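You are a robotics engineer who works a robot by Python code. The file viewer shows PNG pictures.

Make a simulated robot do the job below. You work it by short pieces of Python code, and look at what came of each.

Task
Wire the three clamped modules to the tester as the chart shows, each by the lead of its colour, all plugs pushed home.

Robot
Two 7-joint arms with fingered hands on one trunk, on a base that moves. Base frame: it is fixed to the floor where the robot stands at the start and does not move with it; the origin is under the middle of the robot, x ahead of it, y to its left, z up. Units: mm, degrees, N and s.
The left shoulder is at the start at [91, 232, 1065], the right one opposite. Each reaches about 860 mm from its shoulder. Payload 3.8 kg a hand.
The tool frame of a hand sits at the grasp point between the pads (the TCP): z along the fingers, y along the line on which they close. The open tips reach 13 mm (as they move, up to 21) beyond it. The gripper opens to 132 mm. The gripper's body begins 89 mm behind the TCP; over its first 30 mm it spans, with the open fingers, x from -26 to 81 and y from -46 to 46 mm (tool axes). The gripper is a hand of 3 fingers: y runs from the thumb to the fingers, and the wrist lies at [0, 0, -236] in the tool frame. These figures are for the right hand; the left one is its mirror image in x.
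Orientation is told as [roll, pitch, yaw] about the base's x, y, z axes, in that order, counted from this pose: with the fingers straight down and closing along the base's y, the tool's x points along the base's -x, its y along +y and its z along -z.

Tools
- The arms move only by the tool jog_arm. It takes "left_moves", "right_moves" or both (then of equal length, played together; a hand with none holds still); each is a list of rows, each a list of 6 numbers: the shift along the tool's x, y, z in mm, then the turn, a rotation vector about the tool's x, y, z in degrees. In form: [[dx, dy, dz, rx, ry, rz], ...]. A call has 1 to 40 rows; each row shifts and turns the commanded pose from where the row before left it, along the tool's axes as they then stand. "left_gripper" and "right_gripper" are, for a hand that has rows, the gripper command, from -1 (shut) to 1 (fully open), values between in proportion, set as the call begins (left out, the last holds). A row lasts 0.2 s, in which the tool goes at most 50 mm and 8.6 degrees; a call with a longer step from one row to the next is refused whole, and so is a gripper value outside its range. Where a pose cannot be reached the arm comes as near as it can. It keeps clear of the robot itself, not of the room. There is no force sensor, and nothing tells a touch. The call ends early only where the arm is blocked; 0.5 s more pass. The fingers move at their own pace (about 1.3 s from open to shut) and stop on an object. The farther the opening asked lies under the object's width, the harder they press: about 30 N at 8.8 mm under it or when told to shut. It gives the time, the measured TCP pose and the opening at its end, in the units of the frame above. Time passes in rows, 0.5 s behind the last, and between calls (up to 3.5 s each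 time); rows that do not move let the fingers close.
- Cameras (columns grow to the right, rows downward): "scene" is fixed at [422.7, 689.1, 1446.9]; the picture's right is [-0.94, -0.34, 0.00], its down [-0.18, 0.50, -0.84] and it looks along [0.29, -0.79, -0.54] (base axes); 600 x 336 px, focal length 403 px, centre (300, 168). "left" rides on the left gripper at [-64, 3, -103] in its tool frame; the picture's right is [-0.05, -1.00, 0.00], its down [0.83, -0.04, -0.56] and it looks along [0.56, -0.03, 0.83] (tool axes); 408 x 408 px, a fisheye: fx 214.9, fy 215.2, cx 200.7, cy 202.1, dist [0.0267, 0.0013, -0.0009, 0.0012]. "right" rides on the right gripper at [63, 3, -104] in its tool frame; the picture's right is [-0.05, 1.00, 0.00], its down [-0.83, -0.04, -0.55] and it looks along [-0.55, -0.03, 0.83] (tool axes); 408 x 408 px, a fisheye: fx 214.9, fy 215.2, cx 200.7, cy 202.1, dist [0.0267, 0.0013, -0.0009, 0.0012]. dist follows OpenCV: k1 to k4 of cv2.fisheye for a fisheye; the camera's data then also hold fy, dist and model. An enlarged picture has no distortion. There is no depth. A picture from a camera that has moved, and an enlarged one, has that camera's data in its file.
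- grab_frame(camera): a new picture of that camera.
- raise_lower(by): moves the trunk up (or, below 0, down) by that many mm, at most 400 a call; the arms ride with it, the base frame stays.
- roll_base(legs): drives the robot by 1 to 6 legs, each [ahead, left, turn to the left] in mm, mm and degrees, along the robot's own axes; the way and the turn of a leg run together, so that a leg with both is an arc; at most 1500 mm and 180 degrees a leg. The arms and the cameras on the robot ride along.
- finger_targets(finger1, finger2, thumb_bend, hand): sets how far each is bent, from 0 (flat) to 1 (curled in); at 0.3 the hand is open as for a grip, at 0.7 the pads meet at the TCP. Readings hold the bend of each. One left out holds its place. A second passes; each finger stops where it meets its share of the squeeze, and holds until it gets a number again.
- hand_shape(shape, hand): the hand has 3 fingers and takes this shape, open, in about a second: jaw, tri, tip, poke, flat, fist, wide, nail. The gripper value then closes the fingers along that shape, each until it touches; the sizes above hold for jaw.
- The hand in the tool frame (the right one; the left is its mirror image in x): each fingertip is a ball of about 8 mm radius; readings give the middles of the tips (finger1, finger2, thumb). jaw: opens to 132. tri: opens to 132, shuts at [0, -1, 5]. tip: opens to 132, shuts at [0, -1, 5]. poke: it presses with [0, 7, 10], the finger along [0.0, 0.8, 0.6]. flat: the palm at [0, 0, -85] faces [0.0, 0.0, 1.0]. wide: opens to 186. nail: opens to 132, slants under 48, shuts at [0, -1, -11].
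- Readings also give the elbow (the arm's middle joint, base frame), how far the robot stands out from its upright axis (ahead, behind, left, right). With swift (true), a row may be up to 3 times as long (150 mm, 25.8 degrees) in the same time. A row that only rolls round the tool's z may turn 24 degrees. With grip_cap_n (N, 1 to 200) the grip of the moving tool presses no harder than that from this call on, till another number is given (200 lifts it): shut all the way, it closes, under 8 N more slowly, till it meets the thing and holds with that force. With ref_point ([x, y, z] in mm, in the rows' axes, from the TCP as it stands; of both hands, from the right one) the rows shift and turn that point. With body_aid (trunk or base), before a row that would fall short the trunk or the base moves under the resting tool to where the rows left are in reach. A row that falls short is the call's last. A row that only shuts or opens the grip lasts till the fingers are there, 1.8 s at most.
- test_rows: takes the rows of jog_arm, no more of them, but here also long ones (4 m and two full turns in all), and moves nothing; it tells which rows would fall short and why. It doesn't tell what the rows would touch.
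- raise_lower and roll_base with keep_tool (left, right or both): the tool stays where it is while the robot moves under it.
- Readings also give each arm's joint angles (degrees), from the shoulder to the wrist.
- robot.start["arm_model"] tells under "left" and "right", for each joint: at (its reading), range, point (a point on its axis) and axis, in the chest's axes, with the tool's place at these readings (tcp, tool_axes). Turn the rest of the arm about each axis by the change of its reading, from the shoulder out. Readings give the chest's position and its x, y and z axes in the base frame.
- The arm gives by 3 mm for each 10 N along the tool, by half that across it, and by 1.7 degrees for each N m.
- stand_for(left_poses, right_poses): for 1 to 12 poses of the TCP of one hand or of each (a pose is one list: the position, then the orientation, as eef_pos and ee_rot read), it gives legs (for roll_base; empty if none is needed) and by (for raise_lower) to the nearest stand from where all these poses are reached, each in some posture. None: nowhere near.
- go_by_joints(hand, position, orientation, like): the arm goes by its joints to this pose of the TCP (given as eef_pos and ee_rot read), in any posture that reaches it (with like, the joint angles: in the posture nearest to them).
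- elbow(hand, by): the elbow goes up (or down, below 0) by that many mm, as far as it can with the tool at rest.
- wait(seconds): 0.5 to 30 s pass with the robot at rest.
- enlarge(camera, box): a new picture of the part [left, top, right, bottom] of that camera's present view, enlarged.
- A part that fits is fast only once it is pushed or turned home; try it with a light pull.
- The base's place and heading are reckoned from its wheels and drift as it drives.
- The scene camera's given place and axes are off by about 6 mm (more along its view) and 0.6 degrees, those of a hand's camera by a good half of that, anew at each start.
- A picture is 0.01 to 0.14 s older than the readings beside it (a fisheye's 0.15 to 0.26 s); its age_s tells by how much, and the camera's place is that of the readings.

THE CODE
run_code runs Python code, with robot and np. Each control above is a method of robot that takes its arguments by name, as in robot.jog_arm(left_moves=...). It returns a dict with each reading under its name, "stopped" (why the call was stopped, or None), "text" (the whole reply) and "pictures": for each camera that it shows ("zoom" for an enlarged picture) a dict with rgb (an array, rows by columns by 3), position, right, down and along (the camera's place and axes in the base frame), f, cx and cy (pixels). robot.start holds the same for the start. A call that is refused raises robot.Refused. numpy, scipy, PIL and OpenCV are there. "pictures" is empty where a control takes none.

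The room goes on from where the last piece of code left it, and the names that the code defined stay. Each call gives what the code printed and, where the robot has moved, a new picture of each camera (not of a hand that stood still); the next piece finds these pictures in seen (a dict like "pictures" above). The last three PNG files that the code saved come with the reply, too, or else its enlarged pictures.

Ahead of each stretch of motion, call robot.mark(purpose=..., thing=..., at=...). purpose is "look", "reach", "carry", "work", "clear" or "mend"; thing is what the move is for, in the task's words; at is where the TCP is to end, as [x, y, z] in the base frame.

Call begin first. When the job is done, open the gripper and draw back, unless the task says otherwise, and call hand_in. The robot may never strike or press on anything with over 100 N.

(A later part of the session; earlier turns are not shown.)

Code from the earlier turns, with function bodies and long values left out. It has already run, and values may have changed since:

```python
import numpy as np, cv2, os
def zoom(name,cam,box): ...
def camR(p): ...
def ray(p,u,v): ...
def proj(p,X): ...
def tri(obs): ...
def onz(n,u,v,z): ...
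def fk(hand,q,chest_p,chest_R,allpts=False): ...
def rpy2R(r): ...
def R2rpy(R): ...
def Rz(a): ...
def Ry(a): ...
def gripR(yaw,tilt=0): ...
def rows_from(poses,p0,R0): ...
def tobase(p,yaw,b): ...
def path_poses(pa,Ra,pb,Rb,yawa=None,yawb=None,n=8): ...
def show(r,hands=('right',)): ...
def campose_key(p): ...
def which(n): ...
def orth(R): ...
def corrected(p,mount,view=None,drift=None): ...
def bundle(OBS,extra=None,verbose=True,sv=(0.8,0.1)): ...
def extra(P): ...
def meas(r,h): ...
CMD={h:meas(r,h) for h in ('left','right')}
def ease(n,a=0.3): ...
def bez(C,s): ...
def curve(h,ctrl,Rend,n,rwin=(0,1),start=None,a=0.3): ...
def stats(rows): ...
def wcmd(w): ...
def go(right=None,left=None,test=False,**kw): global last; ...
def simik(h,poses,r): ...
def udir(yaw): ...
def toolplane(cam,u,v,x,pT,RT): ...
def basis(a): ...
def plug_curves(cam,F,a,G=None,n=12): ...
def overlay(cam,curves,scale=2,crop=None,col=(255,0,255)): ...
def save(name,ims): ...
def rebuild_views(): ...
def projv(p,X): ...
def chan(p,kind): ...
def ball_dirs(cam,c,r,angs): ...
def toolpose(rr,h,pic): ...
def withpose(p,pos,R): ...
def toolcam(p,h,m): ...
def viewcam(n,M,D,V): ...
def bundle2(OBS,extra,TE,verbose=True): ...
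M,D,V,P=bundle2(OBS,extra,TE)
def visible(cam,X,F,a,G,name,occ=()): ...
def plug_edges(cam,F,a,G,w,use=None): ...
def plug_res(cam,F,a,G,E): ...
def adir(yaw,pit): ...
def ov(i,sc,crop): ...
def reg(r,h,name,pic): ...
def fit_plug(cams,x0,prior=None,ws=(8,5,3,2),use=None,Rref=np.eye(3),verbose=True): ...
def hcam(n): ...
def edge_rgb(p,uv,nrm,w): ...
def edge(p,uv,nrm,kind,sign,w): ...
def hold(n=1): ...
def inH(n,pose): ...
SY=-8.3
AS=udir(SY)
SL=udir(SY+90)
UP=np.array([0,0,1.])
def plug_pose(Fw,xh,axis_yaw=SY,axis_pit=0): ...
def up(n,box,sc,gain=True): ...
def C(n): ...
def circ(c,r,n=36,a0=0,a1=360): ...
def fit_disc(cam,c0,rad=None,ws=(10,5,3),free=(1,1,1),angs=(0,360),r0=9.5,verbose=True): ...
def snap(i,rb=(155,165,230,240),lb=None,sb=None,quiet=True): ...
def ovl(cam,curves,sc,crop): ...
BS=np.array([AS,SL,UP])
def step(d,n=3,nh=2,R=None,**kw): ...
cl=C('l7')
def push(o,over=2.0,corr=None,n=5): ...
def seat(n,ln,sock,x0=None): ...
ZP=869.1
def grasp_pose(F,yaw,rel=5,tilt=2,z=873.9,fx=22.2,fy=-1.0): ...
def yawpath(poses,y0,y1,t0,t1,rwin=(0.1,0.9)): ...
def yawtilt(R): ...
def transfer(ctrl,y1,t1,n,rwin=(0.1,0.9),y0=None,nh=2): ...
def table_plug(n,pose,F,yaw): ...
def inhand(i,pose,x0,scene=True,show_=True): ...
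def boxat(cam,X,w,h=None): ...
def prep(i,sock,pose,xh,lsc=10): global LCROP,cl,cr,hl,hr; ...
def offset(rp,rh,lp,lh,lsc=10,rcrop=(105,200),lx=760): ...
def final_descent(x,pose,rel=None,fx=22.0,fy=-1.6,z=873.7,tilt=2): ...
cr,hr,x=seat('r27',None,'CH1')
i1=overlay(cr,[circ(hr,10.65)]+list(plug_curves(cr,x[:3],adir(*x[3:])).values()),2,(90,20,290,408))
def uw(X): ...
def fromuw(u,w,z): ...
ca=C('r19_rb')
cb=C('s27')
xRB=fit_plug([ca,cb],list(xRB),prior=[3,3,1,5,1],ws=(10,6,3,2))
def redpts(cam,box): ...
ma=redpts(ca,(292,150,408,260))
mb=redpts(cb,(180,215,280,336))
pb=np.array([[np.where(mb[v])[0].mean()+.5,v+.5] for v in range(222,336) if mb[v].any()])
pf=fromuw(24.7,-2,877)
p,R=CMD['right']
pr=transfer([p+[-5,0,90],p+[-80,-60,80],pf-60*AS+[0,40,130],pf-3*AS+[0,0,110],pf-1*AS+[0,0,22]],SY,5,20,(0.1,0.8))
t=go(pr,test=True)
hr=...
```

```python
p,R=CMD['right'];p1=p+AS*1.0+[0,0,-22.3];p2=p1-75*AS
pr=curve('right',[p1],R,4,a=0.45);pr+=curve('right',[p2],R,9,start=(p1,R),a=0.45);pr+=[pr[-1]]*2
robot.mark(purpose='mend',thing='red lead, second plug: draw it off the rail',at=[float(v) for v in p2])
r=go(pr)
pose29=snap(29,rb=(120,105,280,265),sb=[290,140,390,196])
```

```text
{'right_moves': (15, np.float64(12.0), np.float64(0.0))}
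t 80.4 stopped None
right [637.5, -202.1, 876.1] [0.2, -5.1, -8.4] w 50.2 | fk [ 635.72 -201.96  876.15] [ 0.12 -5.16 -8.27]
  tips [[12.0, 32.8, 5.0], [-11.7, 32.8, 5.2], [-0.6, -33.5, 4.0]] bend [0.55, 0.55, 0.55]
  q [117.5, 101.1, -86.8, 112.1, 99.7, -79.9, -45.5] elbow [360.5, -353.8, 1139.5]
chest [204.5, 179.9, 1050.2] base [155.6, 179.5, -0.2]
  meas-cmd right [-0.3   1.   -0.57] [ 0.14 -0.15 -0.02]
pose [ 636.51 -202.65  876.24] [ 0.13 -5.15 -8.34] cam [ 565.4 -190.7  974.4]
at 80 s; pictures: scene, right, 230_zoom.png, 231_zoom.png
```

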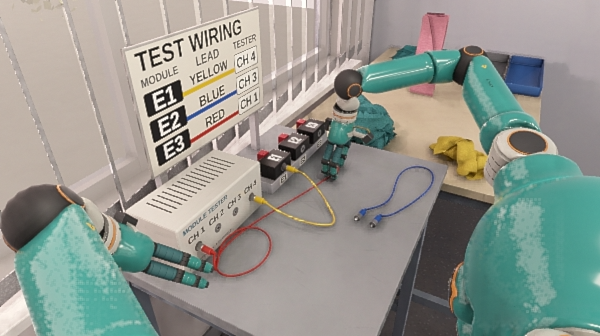

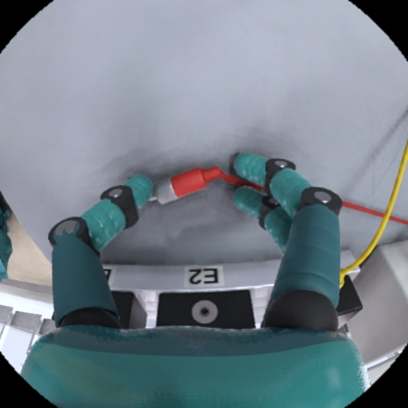

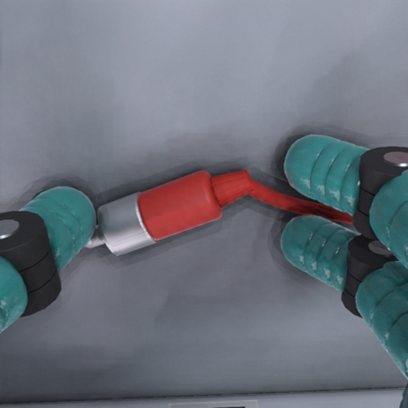

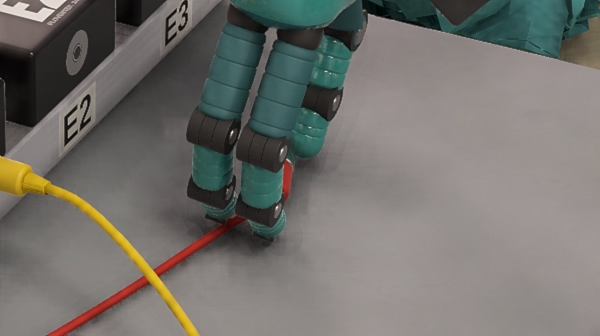

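```python
c=C('r29');j_=onz(c,143,217,ZP);b_=onz(c,247,182,ZP);d=j_-b_;yw=np.degrees(np.arctan2(d[1],d[0]));print(j_,b_,np.linalg.norm(d),yw)
xRB=fit_plug([c],list(b_+42.2*udir(yw))+[yw,0],prior=[3,3,.02,5,.7],ws=(8,5,3,2));print(uw(xRB[:3]))
pg,Rg=grasp_pose(xRB[:3],xRB[3],rel=6);print(pg,uw(pg))
p,R=CMD['right']
pr=transfer([p+[0,0,36],pg+[0,0,44],pg+[0,0,8]],xRB[3]+6,2,14,(0.17,0.85))
print(np.array([q for q,_ in pr]));t=go(pr,test=True)
if 'every row' in t['text'] and abs(xRB[3]+78)<12:
    robot.mark(purpose='reach',thing='red lead, second plug',at=[float(v) for v in pg])
    r=go(pr)
    pose30=snap(30,rb=(150,138,240,228),sb=[290,140,390,196])
    x,im=table_plug('r30',pose30,xRB[:3],xRB[3])
    save('h1.png',[im])
```

```text
[ 637.4  -216.09  869.1 ] [ 632.1  -186.17  869.1 ] 30.380243426948542 -79.95422233491986
fit [ 640.15 -226.11  869.1   -78.46    0.28] sd [0.08 0.12 0.02 0.38 0.58] cost 12.6 n 108 {'bodya': 12, 'bodyb': 12, 'boota': 12, 'bootb': 9, 'joint': 17, 'sleevea': 12, 'sleeveb': 12, 'front': 10, 'pinb': 6, 'tip': 1}
[ 93.15 -24.37   7.5 ]
[ 634.33 -204.38  873.9 ] [102.05  -3.71  12.3 ]
[[ 636.9  -203.03  877.83]
 [ 636.89 -203.03  880.39]
 [ 636.86 -203.05  884.15]
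 [ 636.79 -203.09  888.77]
 [ 636.66 -203.15  893.81]
 [ 636.44 -203.27  898.91]
 [ 636.05 -203.47  903.99]
 [ 634.95 -204.06  904.06]
 [ 634.61 -204.23  898.98]
 [ 634.45 -204.31  893.94]
 [ 634.37 -204.35  889.32]
 [ 634.34 -204.37  885.57]
 [ 634.33 -204.38  883.02]
 [ 634.33 -204.38  881.9 ]
 [ 634.33 -204.38  881.9 ]
 [ 634.33 -204.38  881.9 ]]
{'right_moves': (16, np.float64(5.1), np.float64(7.5))}
every row is in reach
right fingertips at the last pose, as now bent (base frame): [[662.0, -183.0, 877.0], [669.0, -205.0, 878.0], [601.0, -214.0, 878.0]]
{'right_moves': (16, np.float64(5.1), np.float64(7.5))}
t 83.7 stopped None
right [632.3, -204.3, 882.6] [0.2, -1.9, -72.4] w 50.2 | fk [ 632.53 -203.63  881.99] [  0.26  -1.95 -72.4 ]
  tips [[12.0, 32.8, 5.0], [-11.7, 32.8, 5.2], [-0.6, -33.5, 4.0]] bend [0.55, 0.55, 0.55]
  q [120.3, 98.7, -88.7, 108.9, 101.9, -84.9, 17.7] elbow [369.1, -342.9, 1142.1]
chest [204.5, 179.9, 1049.8] base [155.6, 179.5, -0.2]
  meas-cmd right [-1.91  0.41  0.39] [ 0.14 -0.2   0.07]
pose [ 632.44 -204.02  882.11] [  0.2   -1.92 -72.39] cam [ 614.9 -140.   983.6]
fit [ 638.32 -225.82  869.1   -86.77   -0.19] sd [0.04 0.09 0.02 0.11 0.4 ] cost 13.5 n 98 {'bodya': 12, 'bodyb': 12, 'boota': 10, 'bootb': 7, 'joint': 10, 'sleevea': 12, 'sleeveb': 12, 'front': 15, 'pina': 2, 'tip': 1}
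in H [ 22.11  -1.03 -13.76] rel yaw -14.380448542143398
at 84 s; pictures: scene, right, h1.png
```

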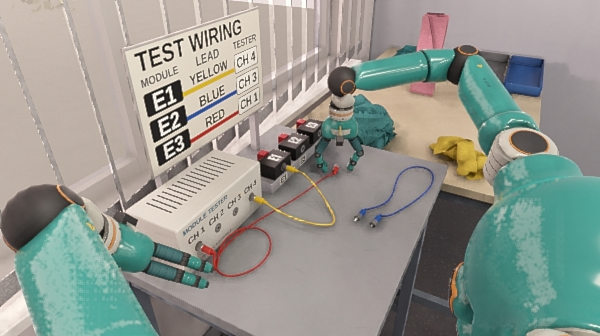

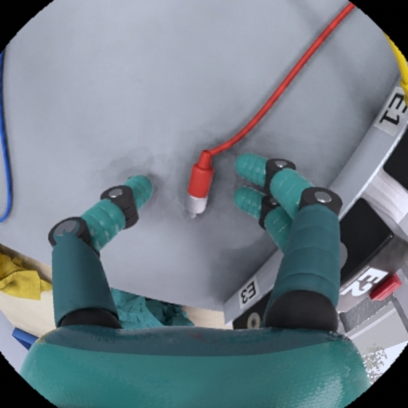

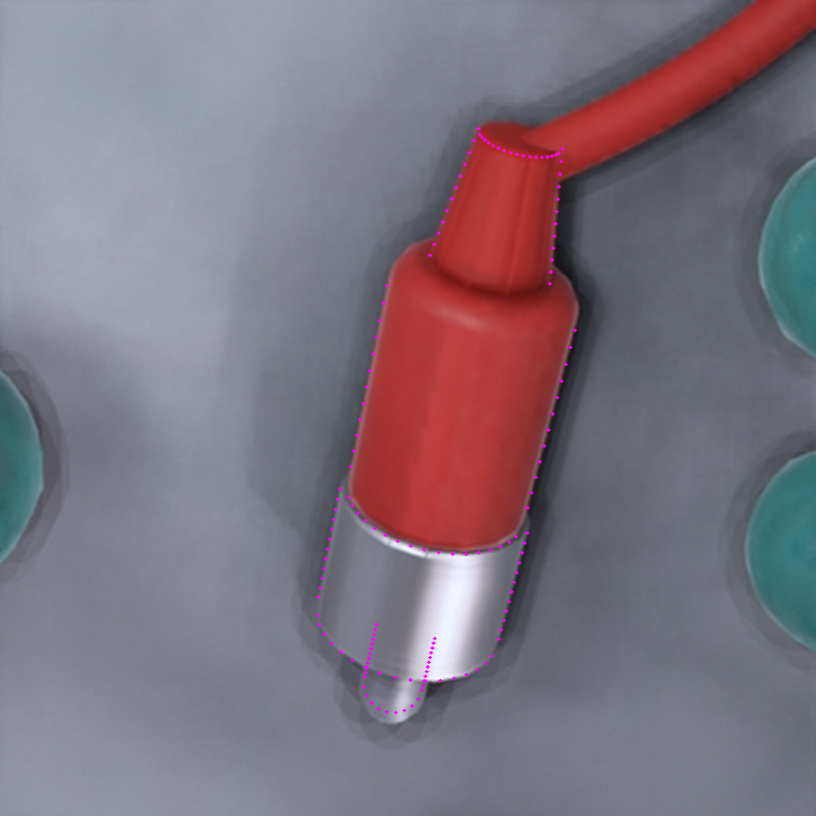

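```python
def final_descent(x,pose,rel=None,fx=22.2,fy=-1.6,z=873.8,tilt=2,**kw):
    y0,t0=yawtilt(pose[1]);yc,tc=yawtilt(CMD['right'][1])
    relnow=(y0-x[3]+180)%360-180;rel=relnow if rel is None else rel
    pg,Rg=grasp_pose(x[:3],x[3],rel,tilt,z,fx,fy);d=pg-pose[0];print('shift',d,'turn',rel-relnow)
    p,R=CMD['right'];Rn=gripR(yc+rel-relnow,tilt)
    pr=curve('right',[p+[d[0],d[1],d[2]*.4],p+d],Rn,3,rwin=(0,.8),a=0.45)
    go(pr,**kw)
    return go(hold(5),right_gripper=-1)
r=final_descent(x,pose30,rel=6.5,right_gripper=wcmd(27))
pose31=snap(31,rb=(155,150,230,225),sb=[290,140,390,196])
xh=inhand(31,pose31,[22.5,-2.5,-6.3,-6,-2],scene=False,show_=False)
cams=[hcam('r31'),inH('s31',pose31)]
save('i1.png',[overlay(c,list(plug_curves(c,xh[:3],adir(*xh[3:])).values()),2) for c in cams])
```

```text
shift [ 3.66  0.63 -8.31] turn -7.880448542143398
{'right_moves': (3, np.float64(4.4), np.float64(3.7))}
t 84.8 stopped None
right [637.4, -202.2, 872.7] [0.2, -2.0, -80.5] w 25.4 | fk [ 636.58 -203.14  872.63] [  0.24  -1.89 -80.47]
  tips [[12.2, 17.1, 3.3], [-12.3, 16.4, 3.4], [0.0, -12.1, 0.5]] bend [0.65, 0.66, 0.64]
  q [119.1, 97.7, -88.9, 108.1, 101.4, -83.9, 25.7] elbow [374.5, -341.7, 1134.9]
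chest [204.6, 179.9, 1049.8] base [155.6, 179.5, -0.2]
  meas-cmd right [-1.    1.08 -0.92] [ 0.09 -0.21 -0.14]
{'right_moves': (5, np.float64(0.0), np.float64(0.0))}
t 86.4 stopped None
right [637.9, -202.1, 875.5] [0.3, -2.0, -80.4] w 6.3 | fk [ 636.45 -202.39  874.74] [  0.32  -1.89 -80.42]
  tips [[12.5, 10.9, 4.9], [-12.1, 10.4, 4.5], [-0.2, -10.7, 4.1]] bend [0.68, 0.68, 0.68]
  q [119.3, 97.7, -88.8, 108.1, 101.5, -84.1, 25.7] elbow [378.9, -339.4, 1136.8]
chest [204.2, 180.1, 1049.9] base [155.6, 179.5, -0.2]
  meas-cmd right [-0.82  1.51  1.55] [ 0.1  -0.3  -0.05]
pose [ 637.1  -202.54  875.11] [  0.29  -1.91 -80.4 ] cam [ 628.3 -137.2  976.9]
fit [22.58 -2.95 -6.83 -7.19 -1.44] sd [0.27 0.05 0.32 0.1  0.43] cost 18.7 n 66 {'bodya': 1, 'bodyb': 4, 'boota': 11, 'joint': 12, 'sleevea': 10, 'sleeveb': 4, 'front': 16, 'pinb': 1, 'tip': 2}
at 86 s; pictures: scene, right
```

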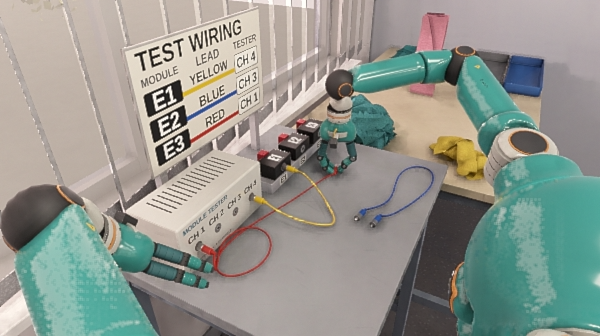

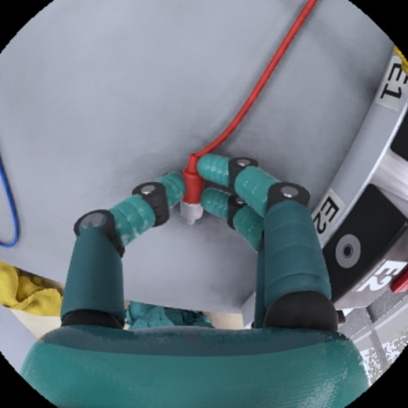

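View /workdir/runs/start0/i1.png

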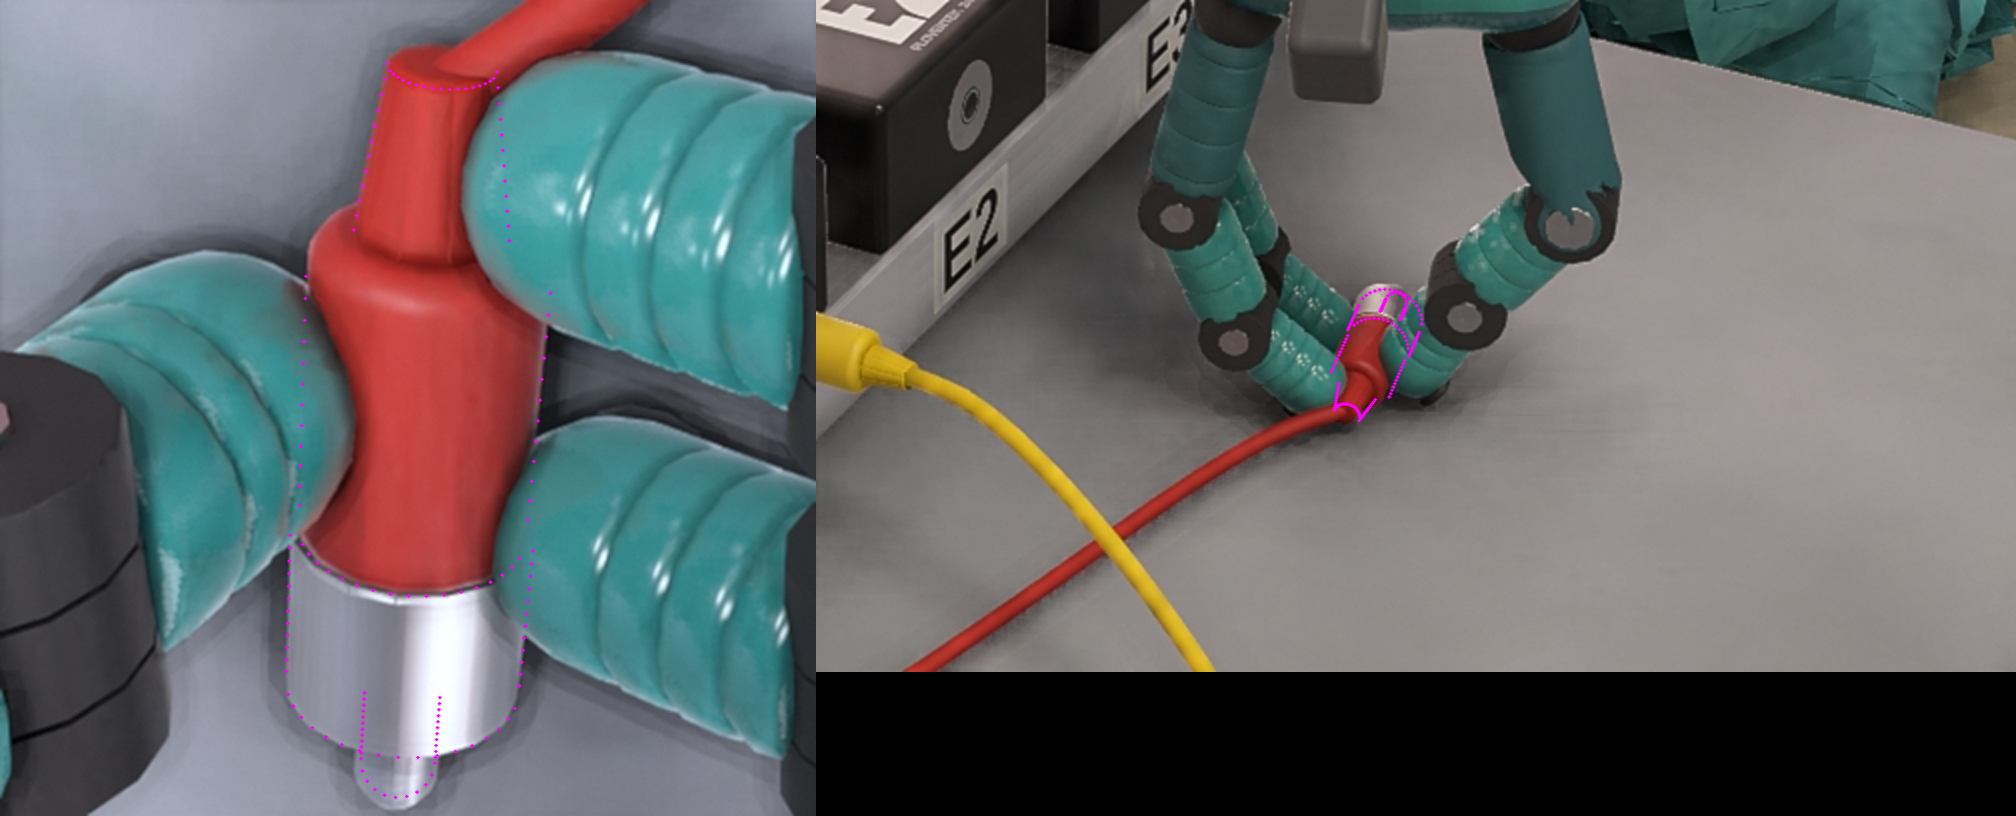

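```python
xh[4]=-1.7
pe,Re=plug_pose(P['E3']-16.5*AS+0.7*SL-[0,0,0.3],xh);print(pe,R2rpy(Re))
p,R=CMD['right'];ye,te=yawtilt(Re)
pr=transfer([p+[0,0,45],pe-70*AS+[0,25,8],pe-40*AS,pe],ye,te,16,(0.08,0.85))
t=go(pr,test=True)
if 'every row' in t['text']:
    robot.mark(purpose='carry',thing='red lead, second plug to E3',at=[float(v) for v in pe])
    r=go(pr)
    pose32=snap(32,lb=boxat('left',P['E3'],68),sb=boxat('scene',P['E3'],100,56))
    ims,x,Fw,aw=prep(32,'E3',pose32,xh)
    save('j1.png',ims);u,v=projv(C('s32'),P['E3'])[0];SCROP=(int(u)-40,int(v)-40,int(u)+60,int(v)+60);print(SCROP)
    save('j2.png',[up('l32',LCROP,10),up('s32',SCROP,8)])
```

```text
[ 681.74 -313.27  917.44] [ 0.   -1.71 -1.11]
{'right_moves': (18, np.float64(12.9), np.float64(7.2))}
every row is in reach
right fingertips at the last pose, as now bent (base frame): [[670.0, -301.0, 912.0], [694.0, -302.0, 913.0], [681.0, -324.0, 914.0]]
{'right_moves': (18, np.float64(12.9), np.float64(7.2))}
t 90.1 stopped None
right [679.9, -312.4, 918.4] [-0.1, -1.6, -1.3] w 5.7 | fk [ 680.94 -312.75  919.3 ] [ 0.   -1.65 -1.28]
  tips [[12.5, 10.9, 4.9], [-11.9, 11.2, 5.5], [-0.2, -10.7, 4.1]] bend [0.68, 0.68, 0.68]
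  q [122.5, 97.6, -90.1, 82.5, 104.7, -89.9, -77.9] elbow [377.0, -339.9, 1142.4]
chest [205.7, 180.0, 1048.3] base [155.6, 179.5, -0.2]
  meas-cmd right [-1.33  0.69  1.41] [-0.05  0.09 -0.18]
pose [ 679.99 -313.28  919.01] [-0.05 -1.62 -1.31] cam [ 613.3 -310.1 1021.5]
disc [-1.39  1.16 -1.76 10.65] cost 6.7 n 47
disc in right picture [[201.83 341.39]]
fit [22.34 -2.32 -6.87 -6.38 -1.32] sd [0.12 0.05 0.11 0.17 0.41] cost 14.1 n 52 {'bodyb': 5, 'boota': 1, 'joint': 9, 'sleevea': 9, 'sleeveb': 2, 'front': 17, 'pinb': 1, 'tip': 3}
one-view offset of pin centre [-10.61  -0.14   2.99] axis yaw err 0.6150212944672093 pitch 0.30075210109308737
left crop (166, 162, 241, 242) socket [[216.91 197.93]] pin [[197.94 198.33]]
(263, 128, 363, 228)
at 90 s; pictures: scene, right, j1.png, j2.png
```

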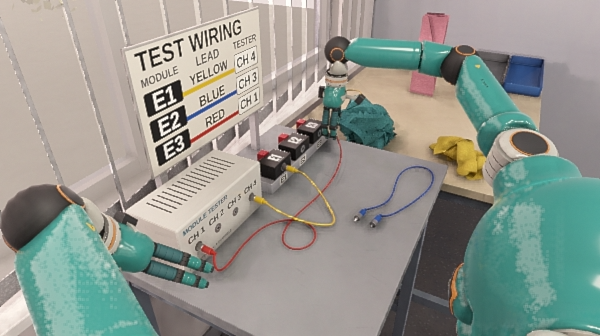

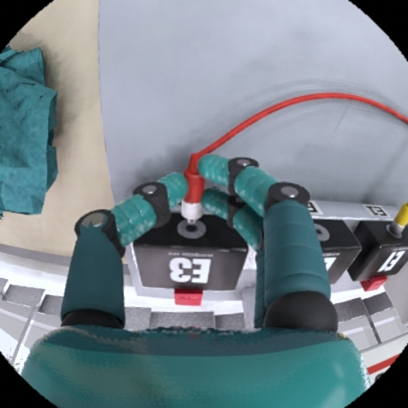

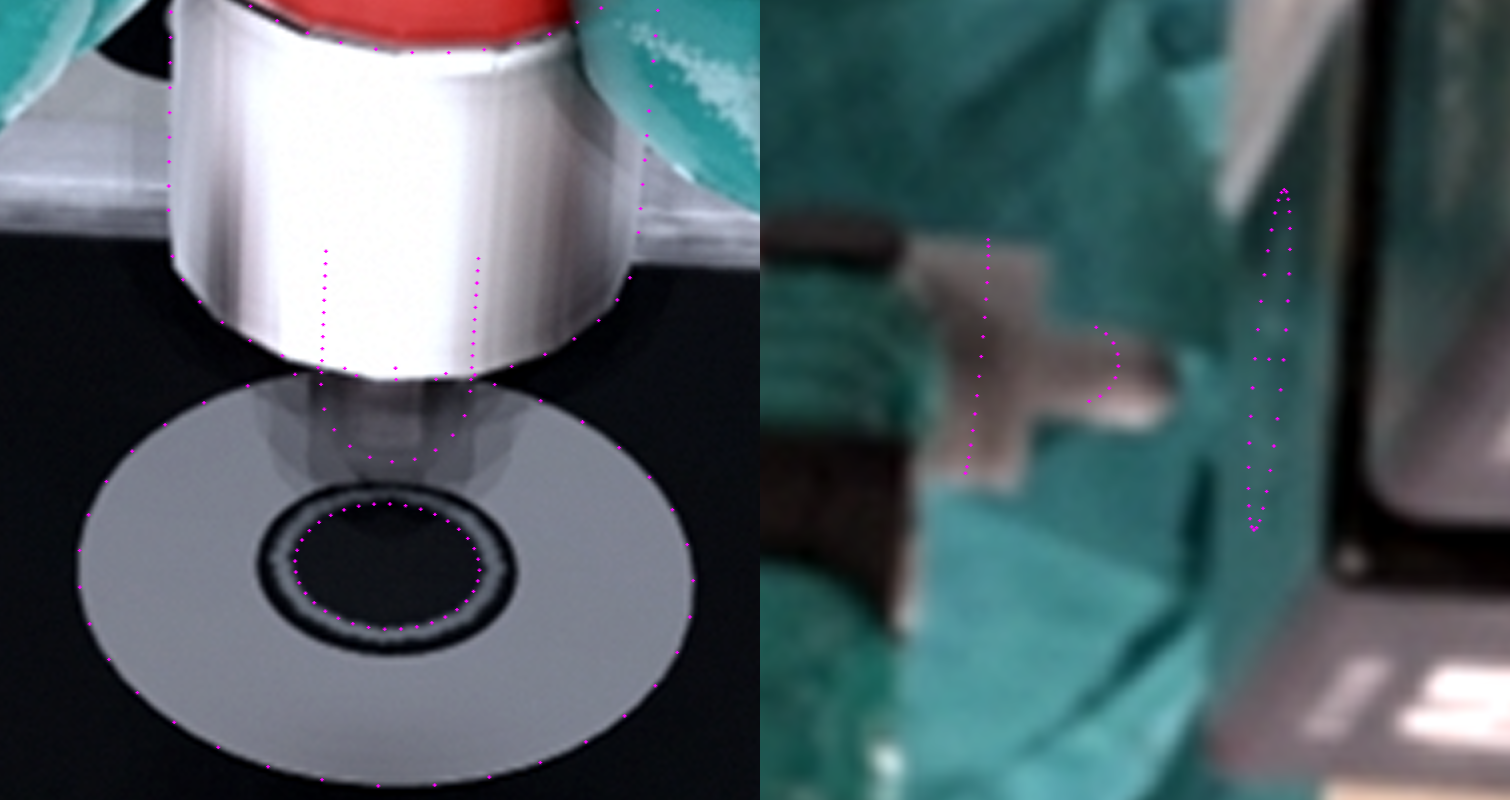

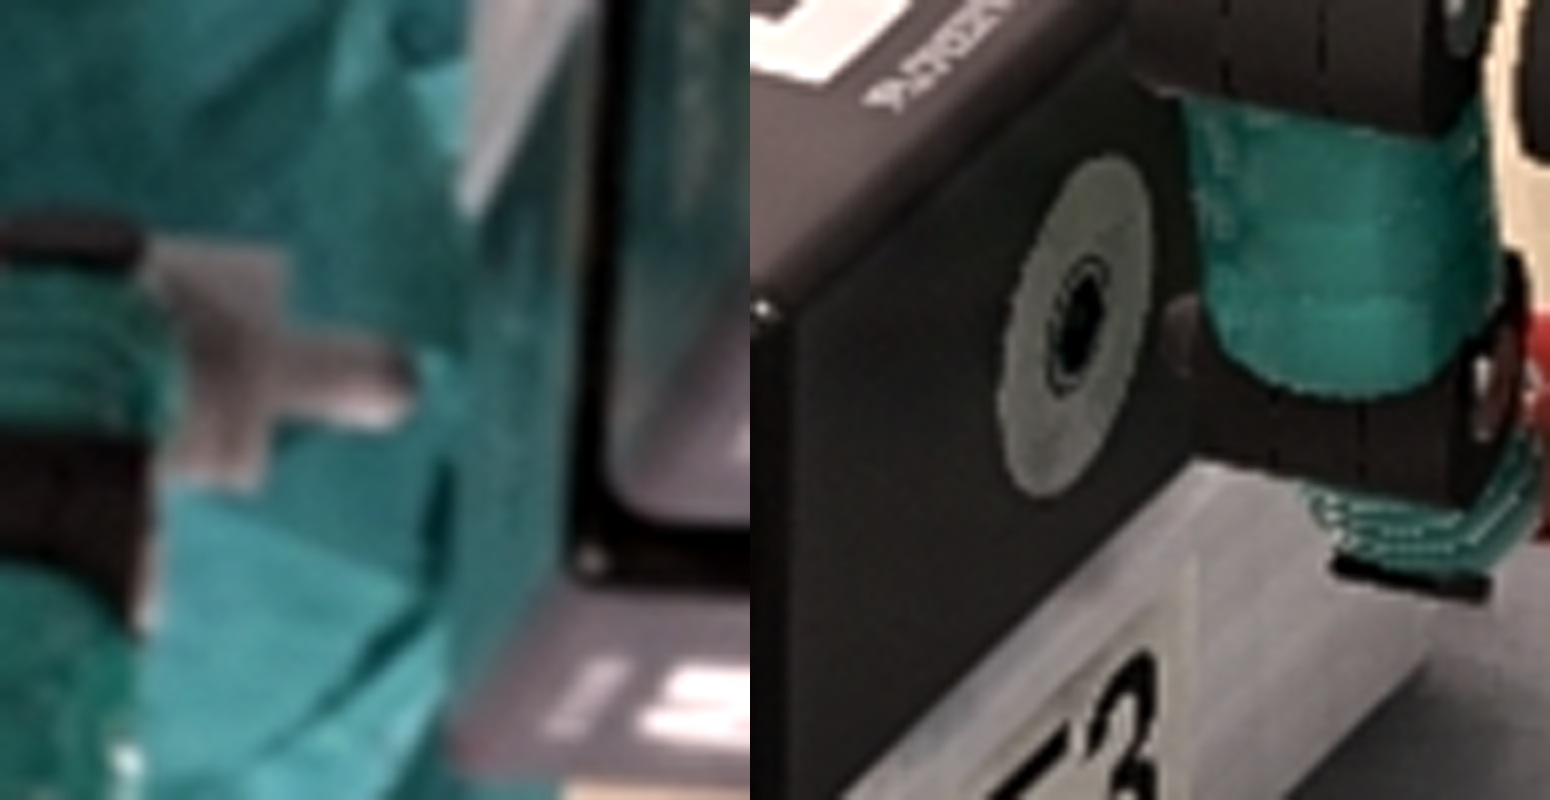

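```python
cs=C('s32')
def offset2(rp,rh,sp,sh):
    R_=lambda q:(cr,105+q[0]/4,200+q[1]/4);S_=lambda q:(cs,SCROP[0]+(q[0]-750)/8,SCROP[1]+q[1]/8)
    T_,e=tri([R_(rp),S_(sp)]);H_,e2=tri([R_(rh),S_(sh)]);o=BS@(T_-H_);print('offset',o,e,e2);return o
o=offset2((391,399),(388,568),(1207,339),(1076,326))
o2=offset((391,399),(388,568),(1137,381),(1270,360))
# the module's front face in the left picture, for the hole's height
for nm,X in dict(sock=P['E3'],topnear=P['E3']+35*SL+22*UP,topfar=P['E3']-35*SL+22*UP).items(): print(nm,(projv(cl,X)[0]-LCROP[:2])*10+[760,0])
```

```text
offset [-8.65 -0.26  1.15] [0.9, 0.9] [1.0, 1.0]
offset [-8.54 -0.3   1.62] [1.5, 1.5] [1.1, 1.1]
sock [1269.11  359.28]
topnear [1299.72  624.26]
topfar [1191.03  787.6 ]
at 90 s; pictures: none, as the robot has not moved
```

```python
THING='red lead, plug into E3'
r=push(o,over=6.0,corr=[0,0.26,-1.0],n=7)
pose33=snap(33,lb=boxat('left',P['E3'],68))
print('moved',BS@(pose33[0]-pose32[0]))
save('k2.png',[up('r33',(100,150,310,400),3),up('l33',LCROP,10)])
```

```text
{'right_moves': (9, np.float64(3.2), np.float64(0.0))}
t 92.0 stopped None
right [695.5, -315.1, 917.7] [0.0, -1.1, -1.4] w 5.7 | fk [ 695.1  -314.95  917.76] [-0.04 -1.11 -1.38]
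  tips [[12.5, 10.9, 4.9], [-11.9, 11.2, 5.5], [0.2, -9.7, 2.7]] bend [0.68, 0.68, 0.68]
  q [121.6, 94.1, -89.8, 77.1, 104.7, -90.4, -79.8] elbow [395.4, -334.4, 1137.0]
chest [203.4, 180.5, 1049.1] base [155.6, 179.4, -0.2]
  meas-cmd right [-7.46  1.05  1.29] [-0.01  0.61 -0.28]
pose [ 695.35 -314.93  917.76] [-0.04 -1.09 -1.4 ] cam [ 630.6 -310.1 1020.6]
moved [15.44  0.58 -1.25]
at 92 s; pictures: scene, right, k2.png
```

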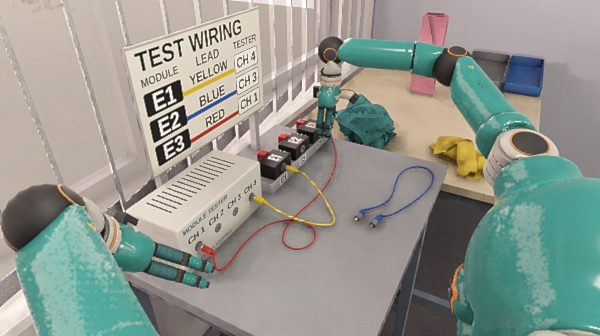

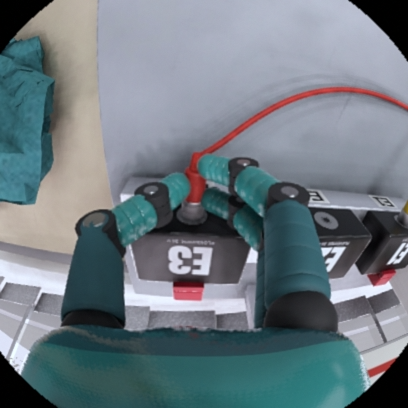

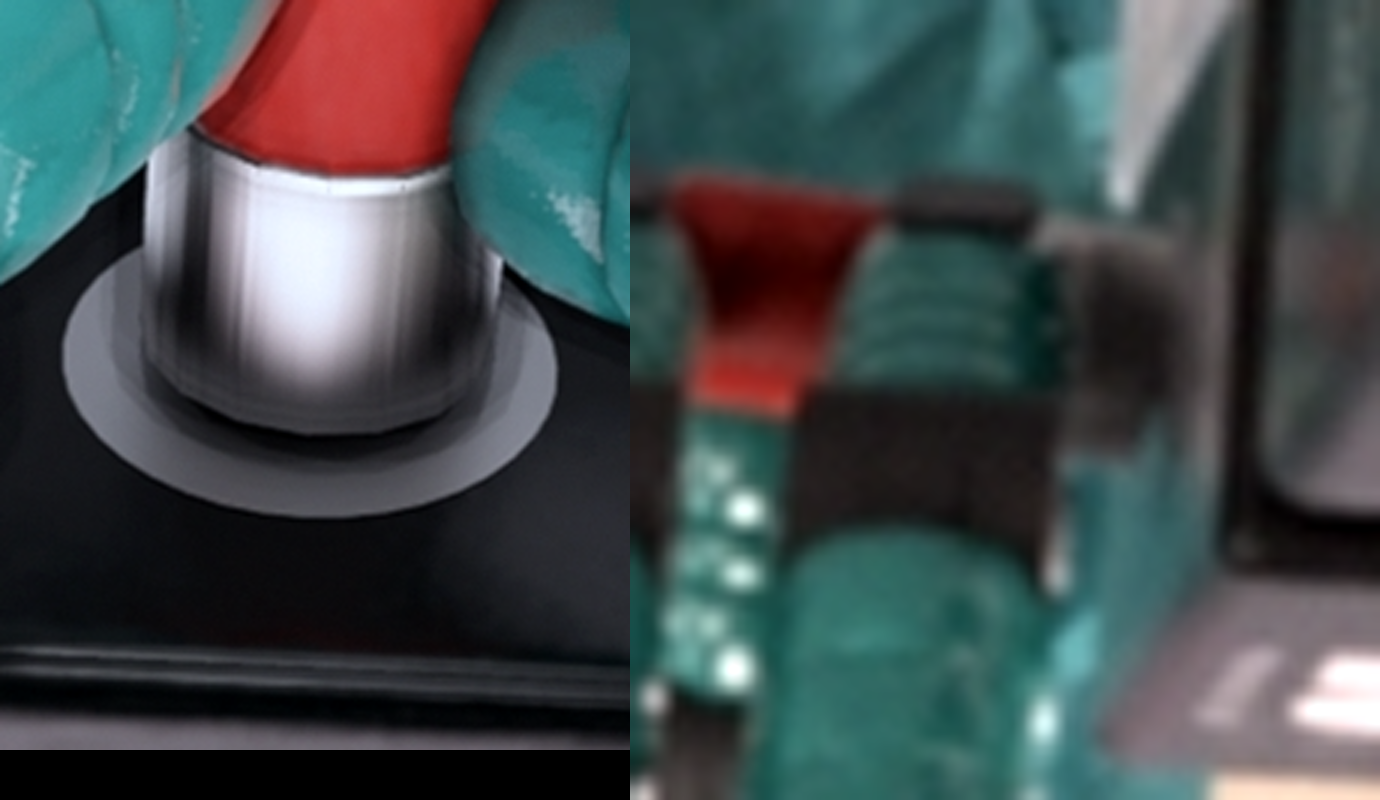

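```python
r=step([3.0,0,0],2,2)
pose34=snap(34,lb=boxat('left',P['E3'],68))
print('moved',BS@(pose34[0]-pose32[0]))
save('m2.png',[up('r34',(100,150,310,400),3),up('l34',LCROP,10)])
```

```text
{'right_moves': (4, np.float64(1.5), np.float64(0.0))}
t 92.9 stopped None
right [697.2, -316.4, 917.5] [0.1, -0.8, -1.3] w 5.8 | fk [ 698.66 -314.23  918.52] [ 0.1  -0.75 -1.24]
  tips [[12.5, 10.9, 4.9], [-11.8, 12.2, 5.4], [0.2, -9.7, 2.7]] bend [0.69, 0.68, 0.68]
  q [121.6, 93.4, -89.7, 75.9, 104.9, -91.0, -80.4] elbow [396.6, -331.5, 1138.4]
chest [205.0, 181.2, 1048.4] base [155.5, 179.5, -0.2]
  meas-cmd right [-7.79  1.19  1.58] [ 0.12  0.94 -0.16]
pose [ 697.21 -315.94  918.35] [ 0.1  -0.74 -1.31] cam [ 631.5 -312.9 1022.2]
moved [17.42 -0.15 -0.66]
at 93 s; pictures: scene, m2.png
```

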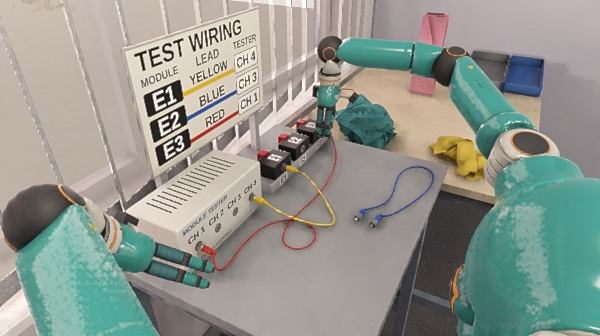

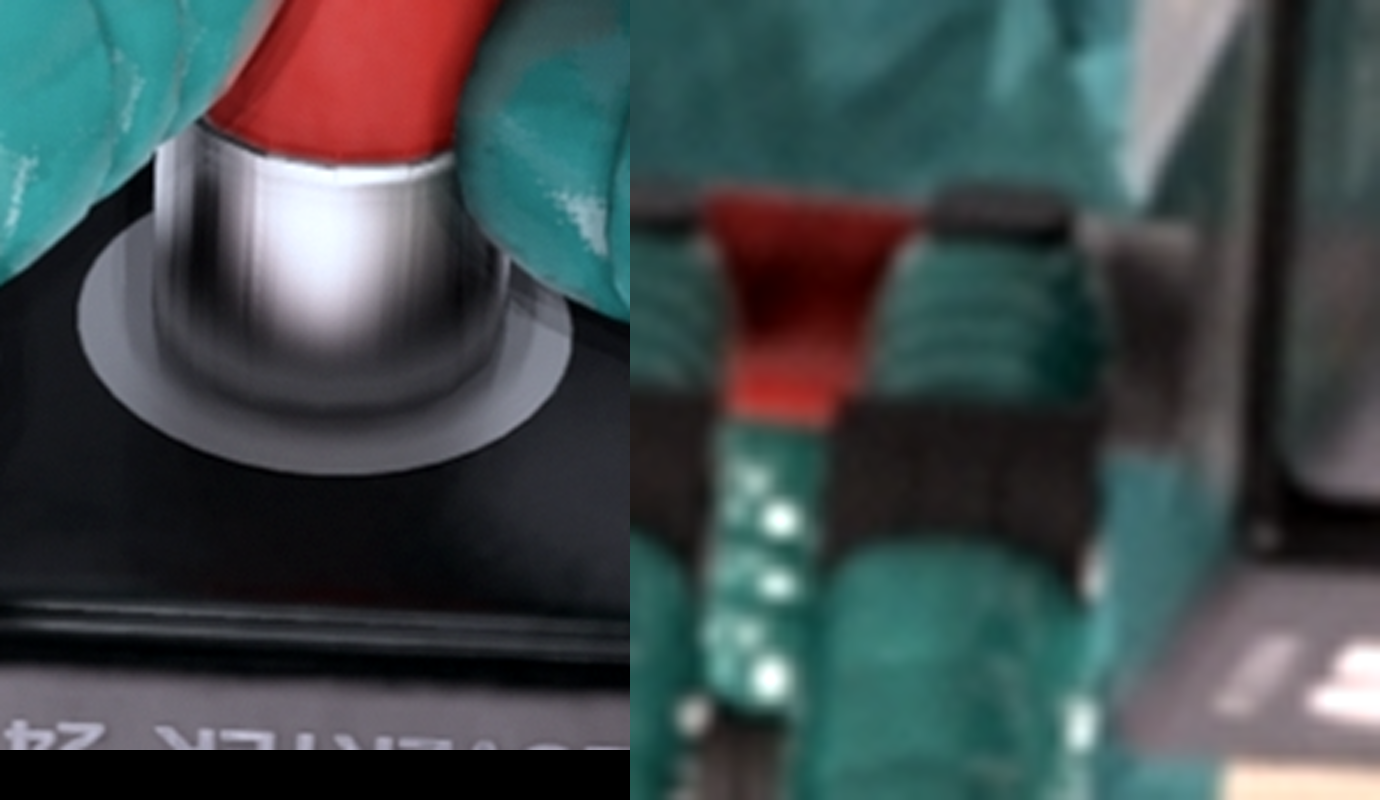

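```python
r=step([1.5,0,0],1,2)
pose35=snap(35,lb=boxat('left',P['E3'],68))
print('moved',BS@(pose35[0]-pose32[0]))
save('n2.png',[up('r35',(100,150,310,400),3),up('l35',LCROP,10)])
```

```text
{'right_moves': (3, np.float64(1.5), np.float64(0.0))}
t 93.6 stopped None
right [697.2, -316.3, 917.5] [0.0, -0.8, -1.3] w 5.8 | fk [ 698.92 -315.12  918.77] [ 0.01 -0.8  -1.34]
  tips [[12.5, 10.9, 4.9], [-11.8, 12.2, 5.4], [0.2, -9.7, 2.7]] bend [0.69, 0.68, 0.68]
  q [121.6, 93.4, -89.7, 75.8, 104.8, -91.0, -80.4] elbow [396.6, -331.5, 1138.4]
chest [205.0, 181.2, 1048.4] base [155.6, 179.5, -0.2]
  meas-cmd right [-9.16  1.02  1.69] [ 0.02  0.91 -0.21]
pose [ 697.32 -316.22  918.43] [ 0.02 -0.75 -1.34] cam [ 631.6 -312.8 1022.2]
moved [17.58 -0.41 -0.58]
at 94 s; pictures: scene, n2.png
```

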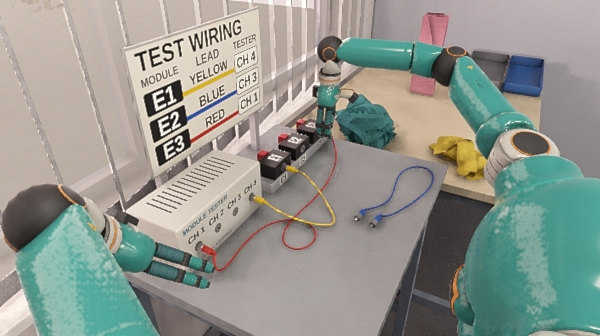

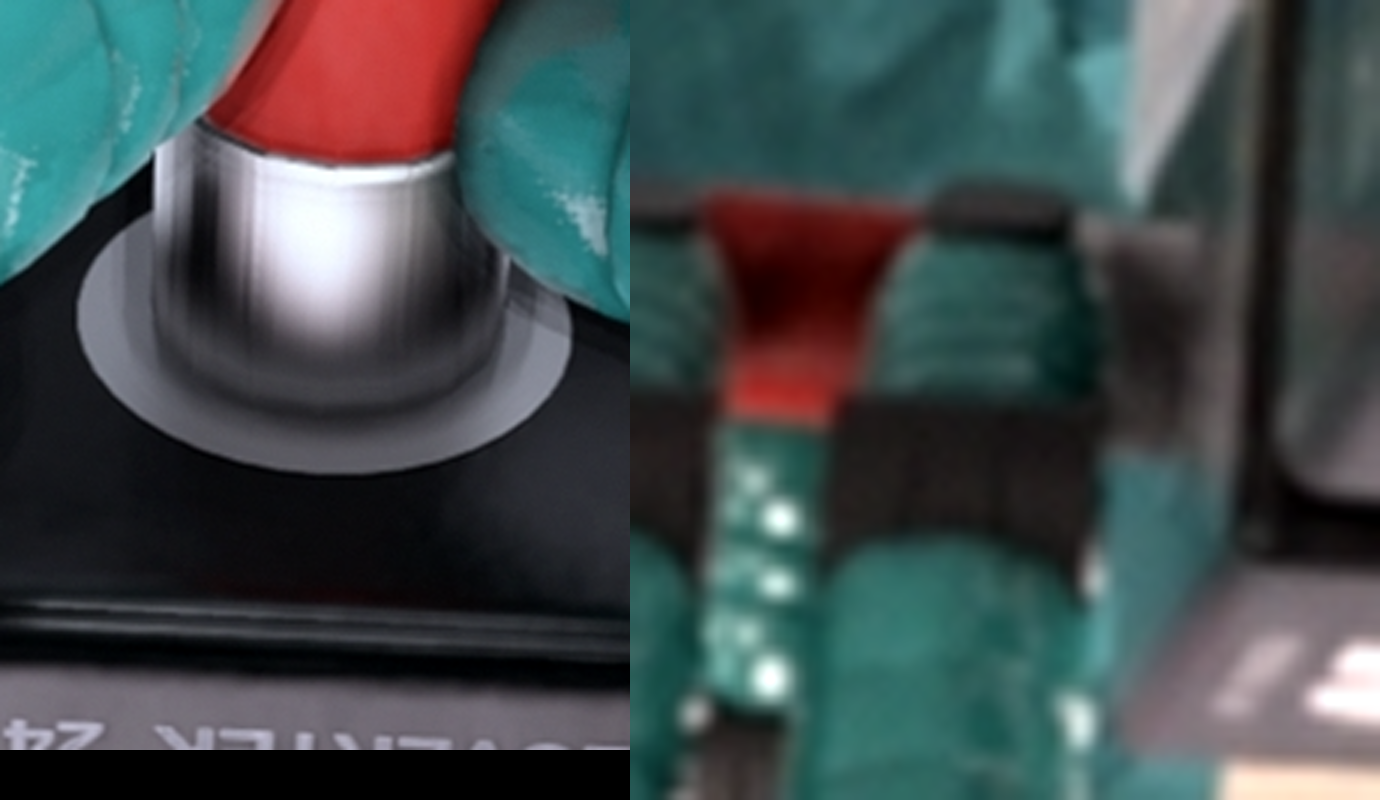

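```python
r=step([-9.3,0,0],3,2)
pose36=snap(36)
print('moved',BS@(pose36[0]-pose32[0]))
robot.mark(purpose='clear',thing='red lead, plug in E3',at=[float(v) for v in CMD['right'][0]])
r=go(hold(3),right_gripper=wcmd(24))
pose37=snap(37,rb=(160,138,240,228),sb=[320,190,420,246])
cr,hr,x=seat('r37',None,'E3')
i1=overlay(cr,[circ(hr,10.65)]+list(plug_curves(cr,x[:3],adir(*x[3:])).values()),2,(90,20,290,408))
save('p1.png',[up('r36',(100,150,310,400),3),i1]);save('p2.png',[up('s37',(0,0,600,336),2,False)])
```

```text
{'right_moves': (5, np.float64(4.4), np.float64(0.0))}
t 94.7 stopped None
right [695.4, -314.6, 917.5] [0.0, -1.4, -1.3] w 5.8 | fk [ 696.04 -315.91  916.97] [-0.08 -1.51 -1.39]
  tips [[12.5, 10.9, 4.9], [-12.0, 10.9, 6.8], [0.2, -9.7, 2.7]] bend [0.69, 0.68, 0.68]
  q [121.5, 94.6, -89.4, 77.8, 104.5, -90.2, -79.5] elbow [392.7, -332.8, 1135.9]
chest [205.1, 179.4, 1047.4] base [155.7, 179.4, -0.2]
  meas-cmd right [-2.29  0.13  0.79] [-0.03  0.26 -0.24]
pose [ 695.55 -315.55  917.16] [-0.06 -1.44 -1.33] cam [ 629.7 -311.5 1019.4]
moved [15.72  0.   -1.85]
{'right_moves': (3, np.float64(0.0), np.float64(0.0))}
t 96.1 stopped None
right [697.6, -313.8, 915.5] [-0.1, -1.7, -1.3] w 23.9 | fk [ 697.1  -314.92  916.29] [-0.01 -1.72 -1.31]
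  tips [[11.7, 20.3, 5.1], [-13.1, 20.7, 6.3], [-0.3, -22.8, 4.1]] bend [0.63, 0.62, 0.63]
  q [121.4, 94.6, -89.3, 78.0, 104.5, -89.9, -79.4] elbow [392.7, -332.8, 1135.9]
chest [205.4, 179.3, 1047.4] base [155.6, 179.5, -0.2]
  meas-cmd right [-0.66  1.02 -0.54] [-0.05  0.   -0.2 ]
pose [ 697.08 -313.99  916.17] [-0.07 -1.69 -1.32] cam [ 630.6 -308.6 1018.8]
disc [-0.92  1.34 -2.16 10.65] cost 1.7 n 48
fit [ 719.35 -318.08  911.26   -8.9     5.87] sd [0.26 0.05 0.31 0.11 0.58] cost 33.7 n 93 {'bodya': 12, 'bodyb': 12, 'boota': 10, 'bootb': 7, 'joint': 10, 'sleevea': 11, 'sleeveb': 11, 'front': 13, 'tip': 2}
sleeve front - disc (along,left,up) [-0.62  0.11  1.83] yaw -0.5974100866980212 pitch 5.870698817666903
at 96 s; pictures: scene, right, p1.png, p2.png
```

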